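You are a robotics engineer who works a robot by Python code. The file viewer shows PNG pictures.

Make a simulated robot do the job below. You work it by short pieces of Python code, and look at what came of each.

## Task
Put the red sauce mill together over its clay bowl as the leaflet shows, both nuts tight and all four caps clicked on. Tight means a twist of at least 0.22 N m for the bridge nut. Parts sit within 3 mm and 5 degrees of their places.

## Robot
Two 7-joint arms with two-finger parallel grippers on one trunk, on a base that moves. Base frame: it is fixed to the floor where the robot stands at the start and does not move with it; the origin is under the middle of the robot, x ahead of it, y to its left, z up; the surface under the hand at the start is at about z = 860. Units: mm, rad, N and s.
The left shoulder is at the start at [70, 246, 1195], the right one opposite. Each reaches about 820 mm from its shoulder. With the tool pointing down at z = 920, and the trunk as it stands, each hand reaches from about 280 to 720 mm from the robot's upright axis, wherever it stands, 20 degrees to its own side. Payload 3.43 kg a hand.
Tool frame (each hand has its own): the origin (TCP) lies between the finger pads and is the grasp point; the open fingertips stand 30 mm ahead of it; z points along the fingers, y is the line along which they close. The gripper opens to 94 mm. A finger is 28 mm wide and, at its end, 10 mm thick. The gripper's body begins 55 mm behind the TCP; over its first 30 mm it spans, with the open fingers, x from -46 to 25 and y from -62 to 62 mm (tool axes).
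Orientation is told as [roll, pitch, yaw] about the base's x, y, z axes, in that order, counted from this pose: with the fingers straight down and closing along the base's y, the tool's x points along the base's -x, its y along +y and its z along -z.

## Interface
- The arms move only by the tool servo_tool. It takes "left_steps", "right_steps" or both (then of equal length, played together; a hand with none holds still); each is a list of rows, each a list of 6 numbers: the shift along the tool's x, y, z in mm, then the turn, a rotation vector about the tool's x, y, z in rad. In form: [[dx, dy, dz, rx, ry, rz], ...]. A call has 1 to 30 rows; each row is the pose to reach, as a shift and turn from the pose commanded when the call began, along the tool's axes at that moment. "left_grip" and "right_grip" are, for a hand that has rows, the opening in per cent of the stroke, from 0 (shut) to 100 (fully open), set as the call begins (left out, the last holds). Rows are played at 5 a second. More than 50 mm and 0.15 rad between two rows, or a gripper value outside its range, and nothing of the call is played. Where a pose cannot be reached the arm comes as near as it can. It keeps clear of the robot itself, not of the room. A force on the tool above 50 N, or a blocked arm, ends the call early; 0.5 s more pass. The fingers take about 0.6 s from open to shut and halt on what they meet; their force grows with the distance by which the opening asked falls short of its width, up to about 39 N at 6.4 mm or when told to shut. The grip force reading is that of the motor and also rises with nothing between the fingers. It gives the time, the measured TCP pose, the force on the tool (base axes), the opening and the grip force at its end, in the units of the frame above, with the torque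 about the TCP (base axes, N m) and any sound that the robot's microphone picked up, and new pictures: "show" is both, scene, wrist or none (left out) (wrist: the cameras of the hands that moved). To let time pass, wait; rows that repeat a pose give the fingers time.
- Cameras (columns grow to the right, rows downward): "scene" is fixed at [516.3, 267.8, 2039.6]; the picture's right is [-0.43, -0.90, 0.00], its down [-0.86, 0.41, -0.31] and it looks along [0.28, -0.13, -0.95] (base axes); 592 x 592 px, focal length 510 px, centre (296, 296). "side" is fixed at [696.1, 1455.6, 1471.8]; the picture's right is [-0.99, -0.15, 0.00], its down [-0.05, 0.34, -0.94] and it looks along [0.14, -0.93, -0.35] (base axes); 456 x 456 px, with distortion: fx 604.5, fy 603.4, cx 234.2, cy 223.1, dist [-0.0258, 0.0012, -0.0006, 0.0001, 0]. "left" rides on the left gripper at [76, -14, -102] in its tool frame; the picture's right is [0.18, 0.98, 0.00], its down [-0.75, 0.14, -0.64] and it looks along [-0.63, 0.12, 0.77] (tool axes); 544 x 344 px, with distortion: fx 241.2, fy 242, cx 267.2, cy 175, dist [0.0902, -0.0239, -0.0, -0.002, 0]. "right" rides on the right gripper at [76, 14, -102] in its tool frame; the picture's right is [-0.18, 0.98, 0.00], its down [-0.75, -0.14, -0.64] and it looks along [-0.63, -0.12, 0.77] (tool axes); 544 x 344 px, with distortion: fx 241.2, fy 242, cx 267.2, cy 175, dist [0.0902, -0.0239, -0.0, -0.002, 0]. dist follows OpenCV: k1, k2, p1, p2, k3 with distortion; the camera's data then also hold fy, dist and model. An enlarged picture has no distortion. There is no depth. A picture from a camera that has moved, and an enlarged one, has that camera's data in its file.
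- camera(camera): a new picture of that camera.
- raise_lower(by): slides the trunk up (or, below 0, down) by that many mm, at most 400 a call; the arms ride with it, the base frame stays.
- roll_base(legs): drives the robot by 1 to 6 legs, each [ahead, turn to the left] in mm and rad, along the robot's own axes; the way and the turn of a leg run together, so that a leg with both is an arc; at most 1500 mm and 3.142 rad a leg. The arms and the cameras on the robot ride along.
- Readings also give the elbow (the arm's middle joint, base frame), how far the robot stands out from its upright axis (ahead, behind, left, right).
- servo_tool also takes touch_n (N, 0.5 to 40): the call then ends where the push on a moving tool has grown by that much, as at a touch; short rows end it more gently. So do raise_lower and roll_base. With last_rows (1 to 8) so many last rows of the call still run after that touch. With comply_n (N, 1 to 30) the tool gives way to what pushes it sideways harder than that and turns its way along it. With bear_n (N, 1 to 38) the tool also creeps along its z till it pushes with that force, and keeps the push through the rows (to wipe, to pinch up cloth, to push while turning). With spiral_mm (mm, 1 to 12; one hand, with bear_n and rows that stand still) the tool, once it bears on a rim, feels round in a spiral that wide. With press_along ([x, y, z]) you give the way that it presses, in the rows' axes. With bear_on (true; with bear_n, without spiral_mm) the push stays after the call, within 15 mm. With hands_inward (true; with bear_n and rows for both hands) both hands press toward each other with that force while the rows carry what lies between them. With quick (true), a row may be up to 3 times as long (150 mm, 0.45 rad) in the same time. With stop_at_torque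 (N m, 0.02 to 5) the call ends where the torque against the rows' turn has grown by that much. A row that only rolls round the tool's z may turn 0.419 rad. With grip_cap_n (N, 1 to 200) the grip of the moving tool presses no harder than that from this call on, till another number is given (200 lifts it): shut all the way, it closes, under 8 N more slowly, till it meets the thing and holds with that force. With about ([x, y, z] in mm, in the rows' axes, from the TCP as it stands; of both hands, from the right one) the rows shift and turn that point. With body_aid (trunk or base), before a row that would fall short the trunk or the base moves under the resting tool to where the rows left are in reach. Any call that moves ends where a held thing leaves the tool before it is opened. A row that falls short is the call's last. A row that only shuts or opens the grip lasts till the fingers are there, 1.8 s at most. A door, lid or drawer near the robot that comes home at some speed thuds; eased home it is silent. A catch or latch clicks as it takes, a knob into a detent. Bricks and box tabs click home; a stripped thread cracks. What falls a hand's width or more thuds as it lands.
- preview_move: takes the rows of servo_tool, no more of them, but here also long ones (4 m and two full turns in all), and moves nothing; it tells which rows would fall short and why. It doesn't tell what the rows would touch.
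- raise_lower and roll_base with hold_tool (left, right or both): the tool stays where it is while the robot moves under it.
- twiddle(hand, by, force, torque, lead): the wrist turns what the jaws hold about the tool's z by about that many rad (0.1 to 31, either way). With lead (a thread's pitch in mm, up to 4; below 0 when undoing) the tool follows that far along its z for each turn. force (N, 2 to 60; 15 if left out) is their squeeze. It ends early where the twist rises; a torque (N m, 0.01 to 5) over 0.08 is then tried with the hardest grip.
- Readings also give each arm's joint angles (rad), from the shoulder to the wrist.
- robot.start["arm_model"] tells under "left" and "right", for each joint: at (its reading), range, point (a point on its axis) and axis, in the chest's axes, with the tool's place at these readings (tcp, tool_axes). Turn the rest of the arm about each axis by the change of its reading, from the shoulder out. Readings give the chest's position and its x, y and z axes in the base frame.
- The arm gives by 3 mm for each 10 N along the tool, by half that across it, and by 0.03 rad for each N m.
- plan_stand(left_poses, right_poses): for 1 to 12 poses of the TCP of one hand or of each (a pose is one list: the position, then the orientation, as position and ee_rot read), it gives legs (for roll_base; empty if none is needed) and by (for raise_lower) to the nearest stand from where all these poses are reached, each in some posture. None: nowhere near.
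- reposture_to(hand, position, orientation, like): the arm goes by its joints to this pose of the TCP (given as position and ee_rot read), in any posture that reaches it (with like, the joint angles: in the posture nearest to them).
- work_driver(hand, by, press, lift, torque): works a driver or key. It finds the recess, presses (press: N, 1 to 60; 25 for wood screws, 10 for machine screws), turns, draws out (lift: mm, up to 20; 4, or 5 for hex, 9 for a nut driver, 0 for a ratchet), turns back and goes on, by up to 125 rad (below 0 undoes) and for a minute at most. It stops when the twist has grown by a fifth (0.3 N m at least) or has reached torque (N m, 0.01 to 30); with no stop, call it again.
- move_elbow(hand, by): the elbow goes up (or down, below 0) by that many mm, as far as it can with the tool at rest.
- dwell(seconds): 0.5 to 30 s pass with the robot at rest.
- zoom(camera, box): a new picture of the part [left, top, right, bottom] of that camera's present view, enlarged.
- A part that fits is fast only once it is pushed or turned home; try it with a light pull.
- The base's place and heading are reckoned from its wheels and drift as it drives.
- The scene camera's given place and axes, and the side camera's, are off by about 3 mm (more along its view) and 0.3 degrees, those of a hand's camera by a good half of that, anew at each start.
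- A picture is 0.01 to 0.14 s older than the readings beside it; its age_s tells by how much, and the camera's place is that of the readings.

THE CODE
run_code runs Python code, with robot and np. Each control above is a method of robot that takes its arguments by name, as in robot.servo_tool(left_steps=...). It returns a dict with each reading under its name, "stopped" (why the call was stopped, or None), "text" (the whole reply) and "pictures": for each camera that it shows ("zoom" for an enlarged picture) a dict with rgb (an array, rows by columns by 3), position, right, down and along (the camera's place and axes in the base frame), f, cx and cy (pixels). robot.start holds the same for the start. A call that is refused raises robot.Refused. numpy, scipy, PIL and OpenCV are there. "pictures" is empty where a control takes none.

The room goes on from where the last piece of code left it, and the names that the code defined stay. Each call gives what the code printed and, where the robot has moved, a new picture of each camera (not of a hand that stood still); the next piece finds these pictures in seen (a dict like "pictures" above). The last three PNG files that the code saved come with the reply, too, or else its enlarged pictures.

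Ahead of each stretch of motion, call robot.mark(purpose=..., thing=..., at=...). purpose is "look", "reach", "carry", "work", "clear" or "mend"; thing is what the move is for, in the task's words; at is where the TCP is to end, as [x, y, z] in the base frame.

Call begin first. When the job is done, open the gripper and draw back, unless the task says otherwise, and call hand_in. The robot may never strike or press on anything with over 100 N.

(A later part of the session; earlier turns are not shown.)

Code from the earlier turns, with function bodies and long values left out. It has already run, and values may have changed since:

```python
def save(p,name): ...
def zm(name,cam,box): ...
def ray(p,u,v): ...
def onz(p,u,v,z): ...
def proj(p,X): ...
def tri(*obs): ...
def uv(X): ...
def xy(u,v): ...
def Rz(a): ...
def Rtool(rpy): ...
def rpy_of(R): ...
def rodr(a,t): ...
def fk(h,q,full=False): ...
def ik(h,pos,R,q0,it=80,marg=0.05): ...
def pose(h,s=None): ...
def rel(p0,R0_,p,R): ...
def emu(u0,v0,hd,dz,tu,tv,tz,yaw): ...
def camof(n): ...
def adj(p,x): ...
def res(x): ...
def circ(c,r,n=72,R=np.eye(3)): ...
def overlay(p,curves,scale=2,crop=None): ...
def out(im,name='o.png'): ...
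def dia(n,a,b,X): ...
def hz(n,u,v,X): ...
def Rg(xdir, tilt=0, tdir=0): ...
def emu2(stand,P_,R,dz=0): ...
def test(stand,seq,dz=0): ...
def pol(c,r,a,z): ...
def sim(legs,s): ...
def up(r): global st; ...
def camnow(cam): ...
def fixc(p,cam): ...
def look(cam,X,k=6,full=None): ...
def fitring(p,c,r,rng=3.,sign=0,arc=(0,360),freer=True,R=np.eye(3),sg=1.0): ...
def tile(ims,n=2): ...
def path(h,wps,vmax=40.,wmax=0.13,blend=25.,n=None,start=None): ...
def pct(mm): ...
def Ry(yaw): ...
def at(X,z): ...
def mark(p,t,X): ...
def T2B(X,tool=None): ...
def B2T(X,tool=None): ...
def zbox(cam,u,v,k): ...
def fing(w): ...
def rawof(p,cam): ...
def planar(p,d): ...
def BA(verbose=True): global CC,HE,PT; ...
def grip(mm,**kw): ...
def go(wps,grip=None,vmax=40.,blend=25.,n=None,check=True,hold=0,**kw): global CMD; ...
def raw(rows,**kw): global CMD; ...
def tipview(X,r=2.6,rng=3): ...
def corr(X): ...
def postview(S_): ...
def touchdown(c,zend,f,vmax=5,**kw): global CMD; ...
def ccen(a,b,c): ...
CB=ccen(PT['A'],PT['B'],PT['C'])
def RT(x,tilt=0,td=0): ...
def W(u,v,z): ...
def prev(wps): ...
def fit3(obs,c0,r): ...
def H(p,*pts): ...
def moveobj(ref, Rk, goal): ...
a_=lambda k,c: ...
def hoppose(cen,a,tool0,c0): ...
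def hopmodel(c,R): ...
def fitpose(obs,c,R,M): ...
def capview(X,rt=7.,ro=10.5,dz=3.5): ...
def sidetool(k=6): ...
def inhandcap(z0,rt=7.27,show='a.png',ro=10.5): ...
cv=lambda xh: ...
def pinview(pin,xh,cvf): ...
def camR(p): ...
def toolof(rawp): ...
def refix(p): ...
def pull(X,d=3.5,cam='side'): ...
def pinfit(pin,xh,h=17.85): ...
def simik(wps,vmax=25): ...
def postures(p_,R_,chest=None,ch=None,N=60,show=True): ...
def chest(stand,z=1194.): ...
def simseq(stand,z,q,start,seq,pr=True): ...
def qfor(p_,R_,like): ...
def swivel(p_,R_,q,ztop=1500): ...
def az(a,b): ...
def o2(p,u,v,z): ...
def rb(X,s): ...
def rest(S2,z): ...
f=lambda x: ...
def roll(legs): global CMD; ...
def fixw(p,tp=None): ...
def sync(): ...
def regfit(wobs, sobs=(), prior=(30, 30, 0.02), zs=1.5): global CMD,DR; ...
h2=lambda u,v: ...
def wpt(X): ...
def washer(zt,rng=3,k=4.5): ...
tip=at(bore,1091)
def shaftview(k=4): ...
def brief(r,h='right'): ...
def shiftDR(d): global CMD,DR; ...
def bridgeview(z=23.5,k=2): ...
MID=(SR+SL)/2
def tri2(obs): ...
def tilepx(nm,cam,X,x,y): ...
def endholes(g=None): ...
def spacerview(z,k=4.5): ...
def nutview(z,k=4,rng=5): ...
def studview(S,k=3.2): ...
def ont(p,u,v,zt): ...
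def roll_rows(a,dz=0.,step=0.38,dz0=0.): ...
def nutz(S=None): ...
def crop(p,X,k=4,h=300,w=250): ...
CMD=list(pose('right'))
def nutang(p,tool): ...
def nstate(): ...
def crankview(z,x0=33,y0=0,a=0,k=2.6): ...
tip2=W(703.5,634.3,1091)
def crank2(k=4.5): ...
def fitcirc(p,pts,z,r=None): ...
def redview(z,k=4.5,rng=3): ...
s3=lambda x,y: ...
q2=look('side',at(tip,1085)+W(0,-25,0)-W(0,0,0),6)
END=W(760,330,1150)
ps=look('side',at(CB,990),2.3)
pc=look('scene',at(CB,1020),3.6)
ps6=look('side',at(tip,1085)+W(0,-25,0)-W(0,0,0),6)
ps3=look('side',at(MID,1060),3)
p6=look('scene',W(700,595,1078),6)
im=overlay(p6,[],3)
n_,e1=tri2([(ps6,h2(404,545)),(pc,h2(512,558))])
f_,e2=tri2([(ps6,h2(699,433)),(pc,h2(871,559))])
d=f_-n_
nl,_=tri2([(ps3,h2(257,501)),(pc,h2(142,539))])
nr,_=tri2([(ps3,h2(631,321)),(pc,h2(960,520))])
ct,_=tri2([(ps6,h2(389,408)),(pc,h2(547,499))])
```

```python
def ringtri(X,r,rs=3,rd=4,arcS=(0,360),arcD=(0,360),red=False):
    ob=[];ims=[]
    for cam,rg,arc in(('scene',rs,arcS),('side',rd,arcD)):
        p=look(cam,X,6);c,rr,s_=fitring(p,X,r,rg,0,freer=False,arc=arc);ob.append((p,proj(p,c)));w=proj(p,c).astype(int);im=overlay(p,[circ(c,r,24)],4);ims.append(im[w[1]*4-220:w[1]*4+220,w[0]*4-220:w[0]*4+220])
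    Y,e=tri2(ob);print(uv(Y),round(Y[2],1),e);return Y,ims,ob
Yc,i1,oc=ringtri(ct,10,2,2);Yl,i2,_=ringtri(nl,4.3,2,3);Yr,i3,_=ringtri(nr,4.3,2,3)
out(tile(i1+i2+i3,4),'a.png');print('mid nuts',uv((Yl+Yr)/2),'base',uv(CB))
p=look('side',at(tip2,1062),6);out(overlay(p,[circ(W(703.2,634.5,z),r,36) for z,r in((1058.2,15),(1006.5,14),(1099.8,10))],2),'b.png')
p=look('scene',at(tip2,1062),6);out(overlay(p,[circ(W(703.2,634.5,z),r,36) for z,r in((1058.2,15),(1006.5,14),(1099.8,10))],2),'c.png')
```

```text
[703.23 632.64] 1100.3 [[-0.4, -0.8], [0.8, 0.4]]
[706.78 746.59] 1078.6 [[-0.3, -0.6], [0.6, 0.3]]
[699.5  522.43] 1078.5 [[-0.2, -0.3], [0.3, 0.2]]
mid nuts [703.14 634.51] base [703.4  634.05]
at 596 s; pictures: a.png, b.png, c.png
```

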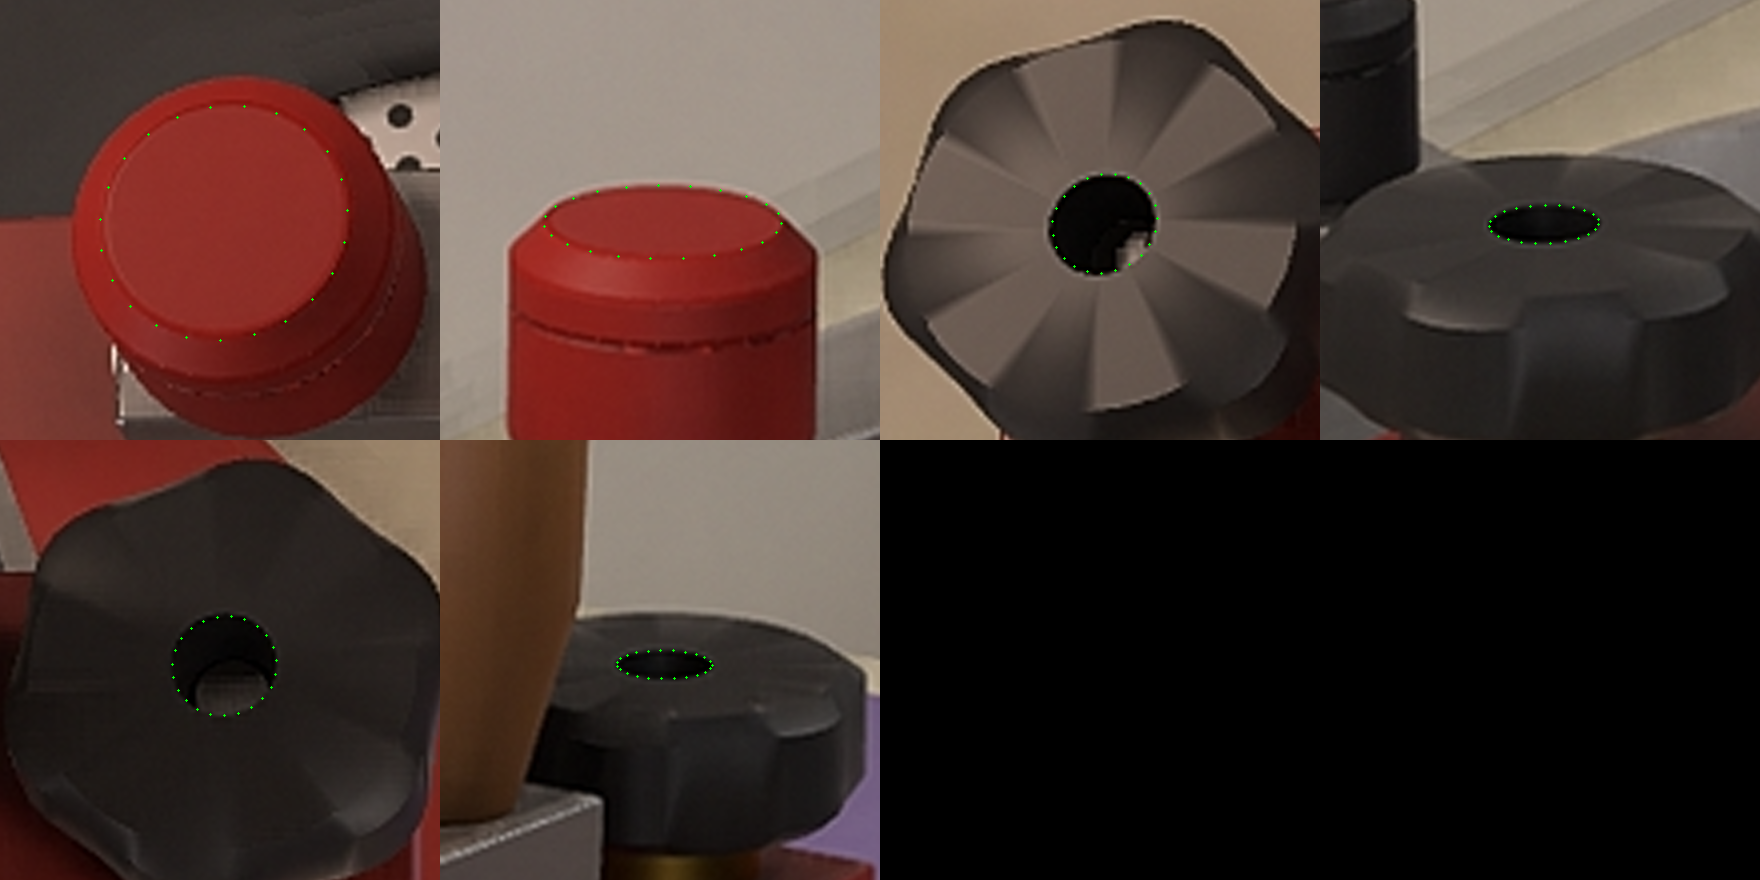

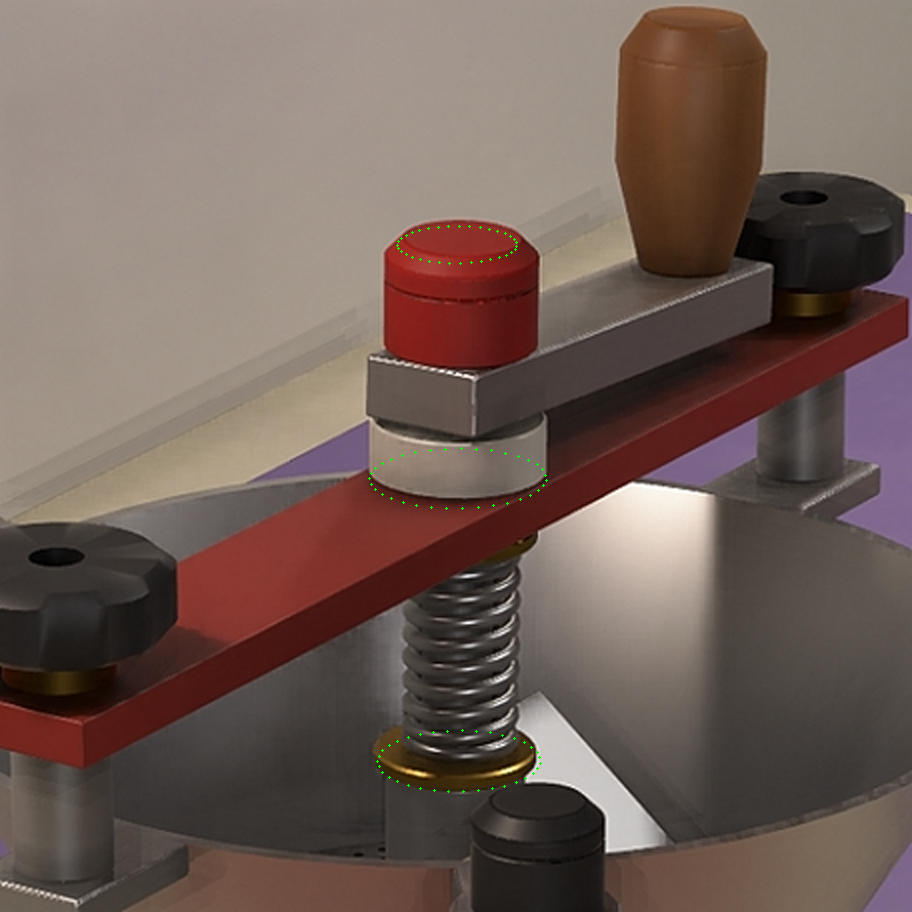

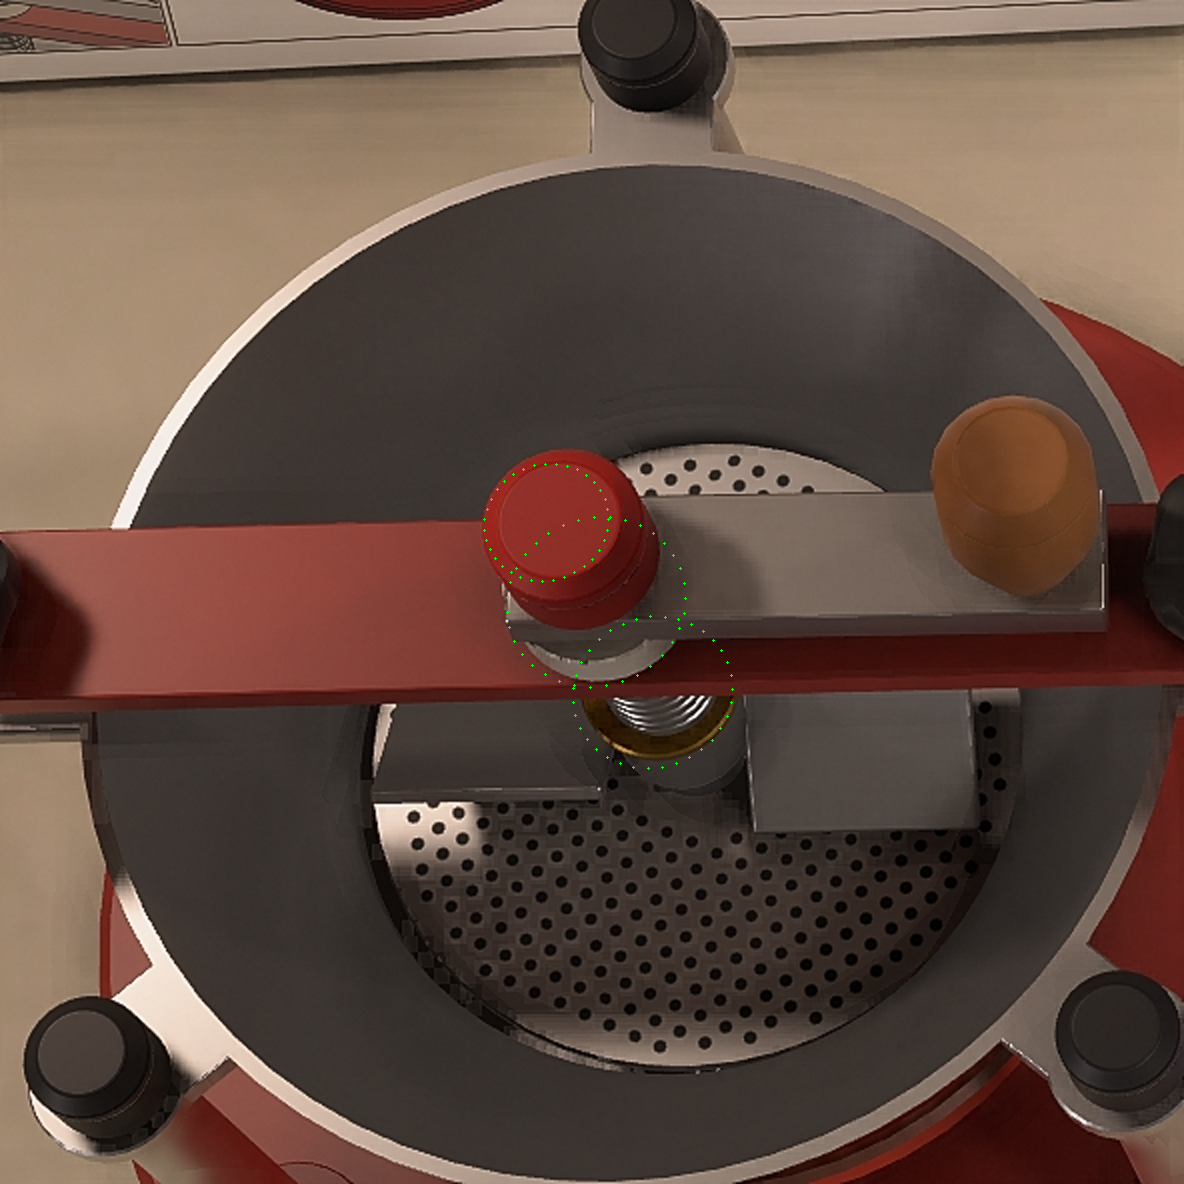

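```python
from PIL import Image
r1 = robot.camera(camera="scene")
r2 = robot.camera(camera="side")
r3 = robot.camera(camera="right")
print(r1["text"][:1500])
a = r1["pictures"]["scene"]["rgb"]; b = r2["pictures"]["side"]["rgb"]; c = r3["pictures"]["right"]["rgb"]
Image.fromarray(np.asarray(a).astype(np.uint8)).resize((1184,1184), Image.LANCZOS).save("final_scene.png")
Image.fromarray(np.asarray(b).astype(np.uint8)).resize((912,912), Image.LANCZOS).save("final_side.png")
Image.fromarray(np.asarray(c).astype(np.uint8)).resize((1088,688), Image.LANCZOS).save("final_right.png")
```

```text
taken
at 596 s; pictures: final_scene.png, final_side.png, final_right.png
```

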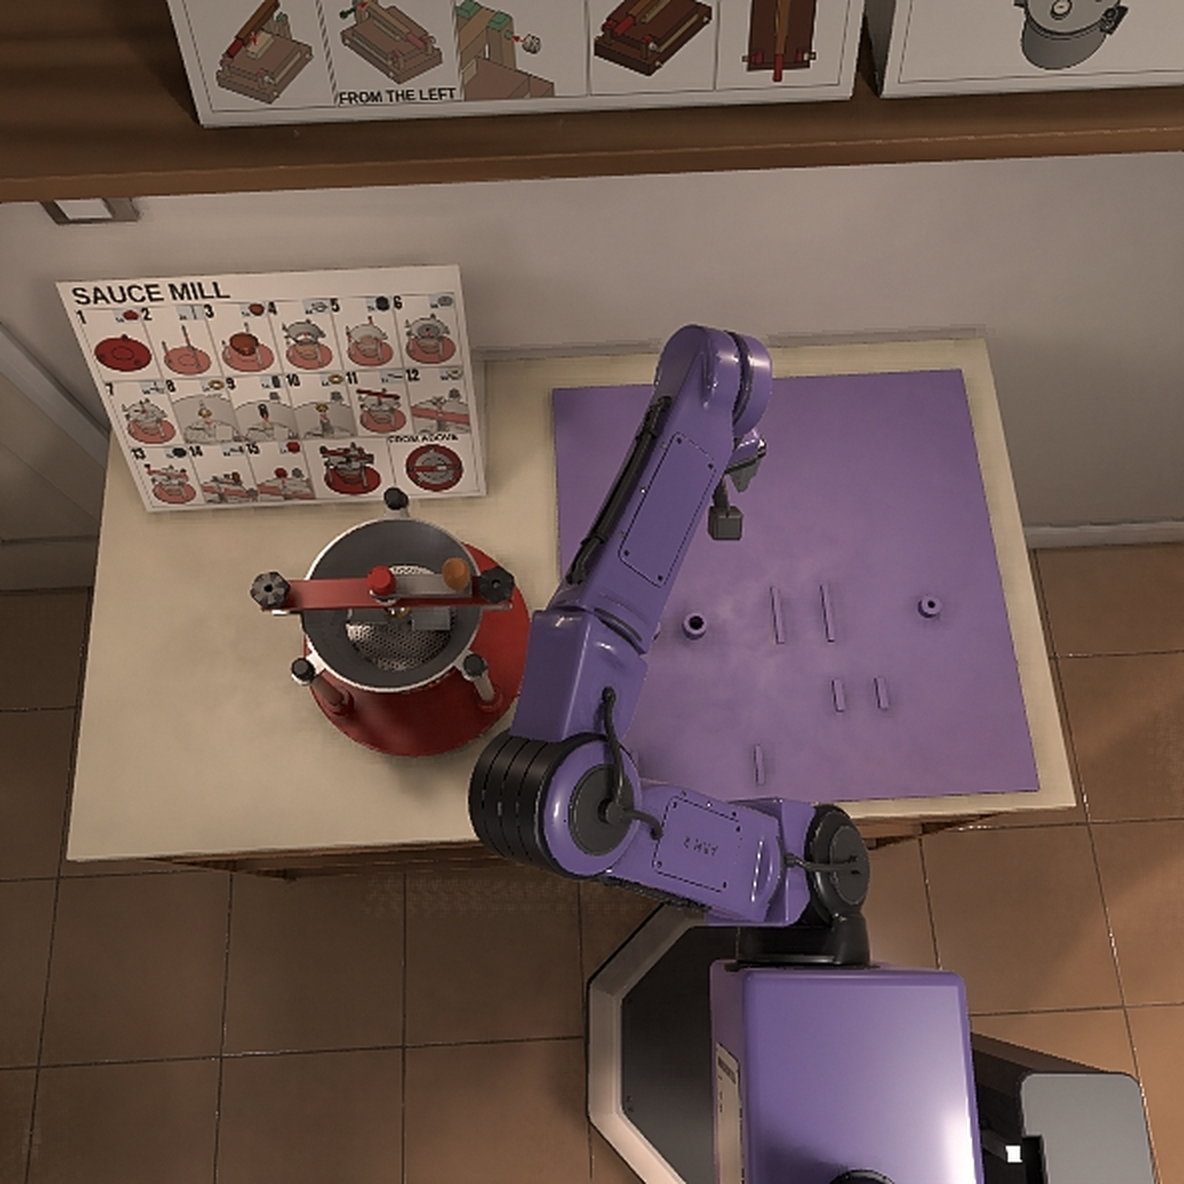

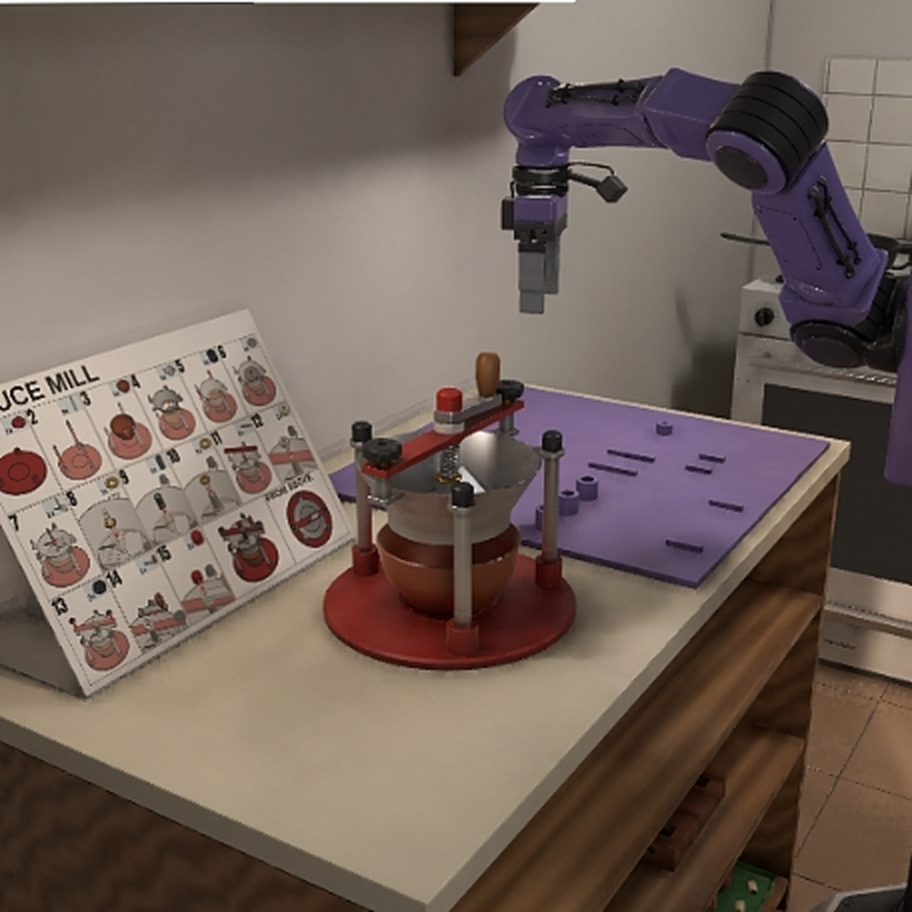

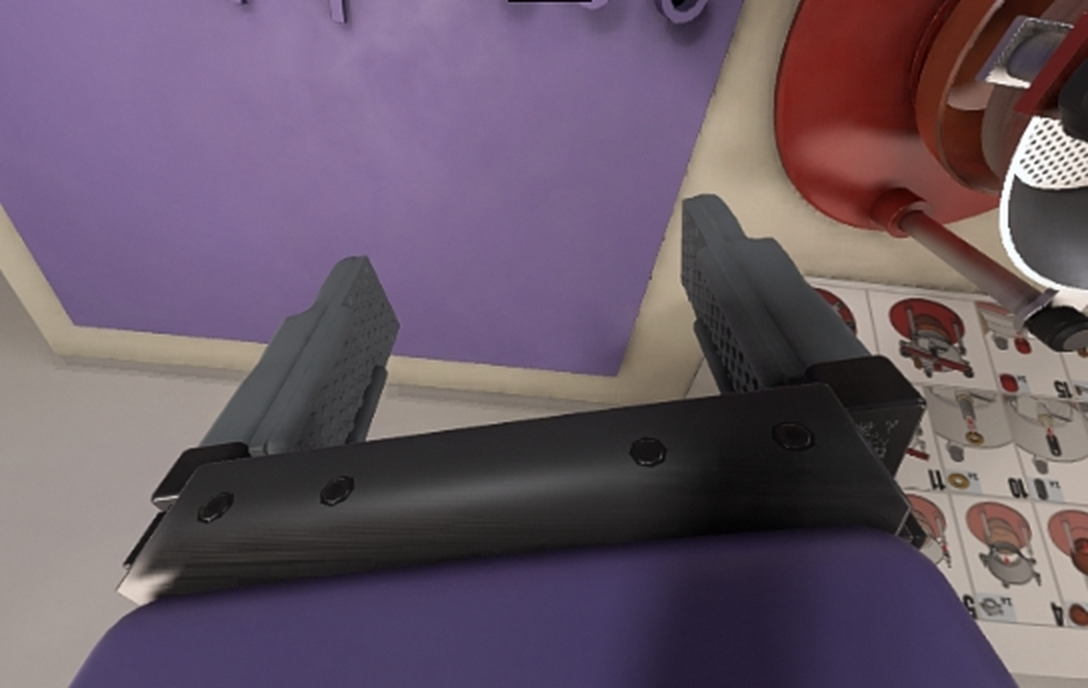

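Request:
hand_in()

```text
Handed in.
```

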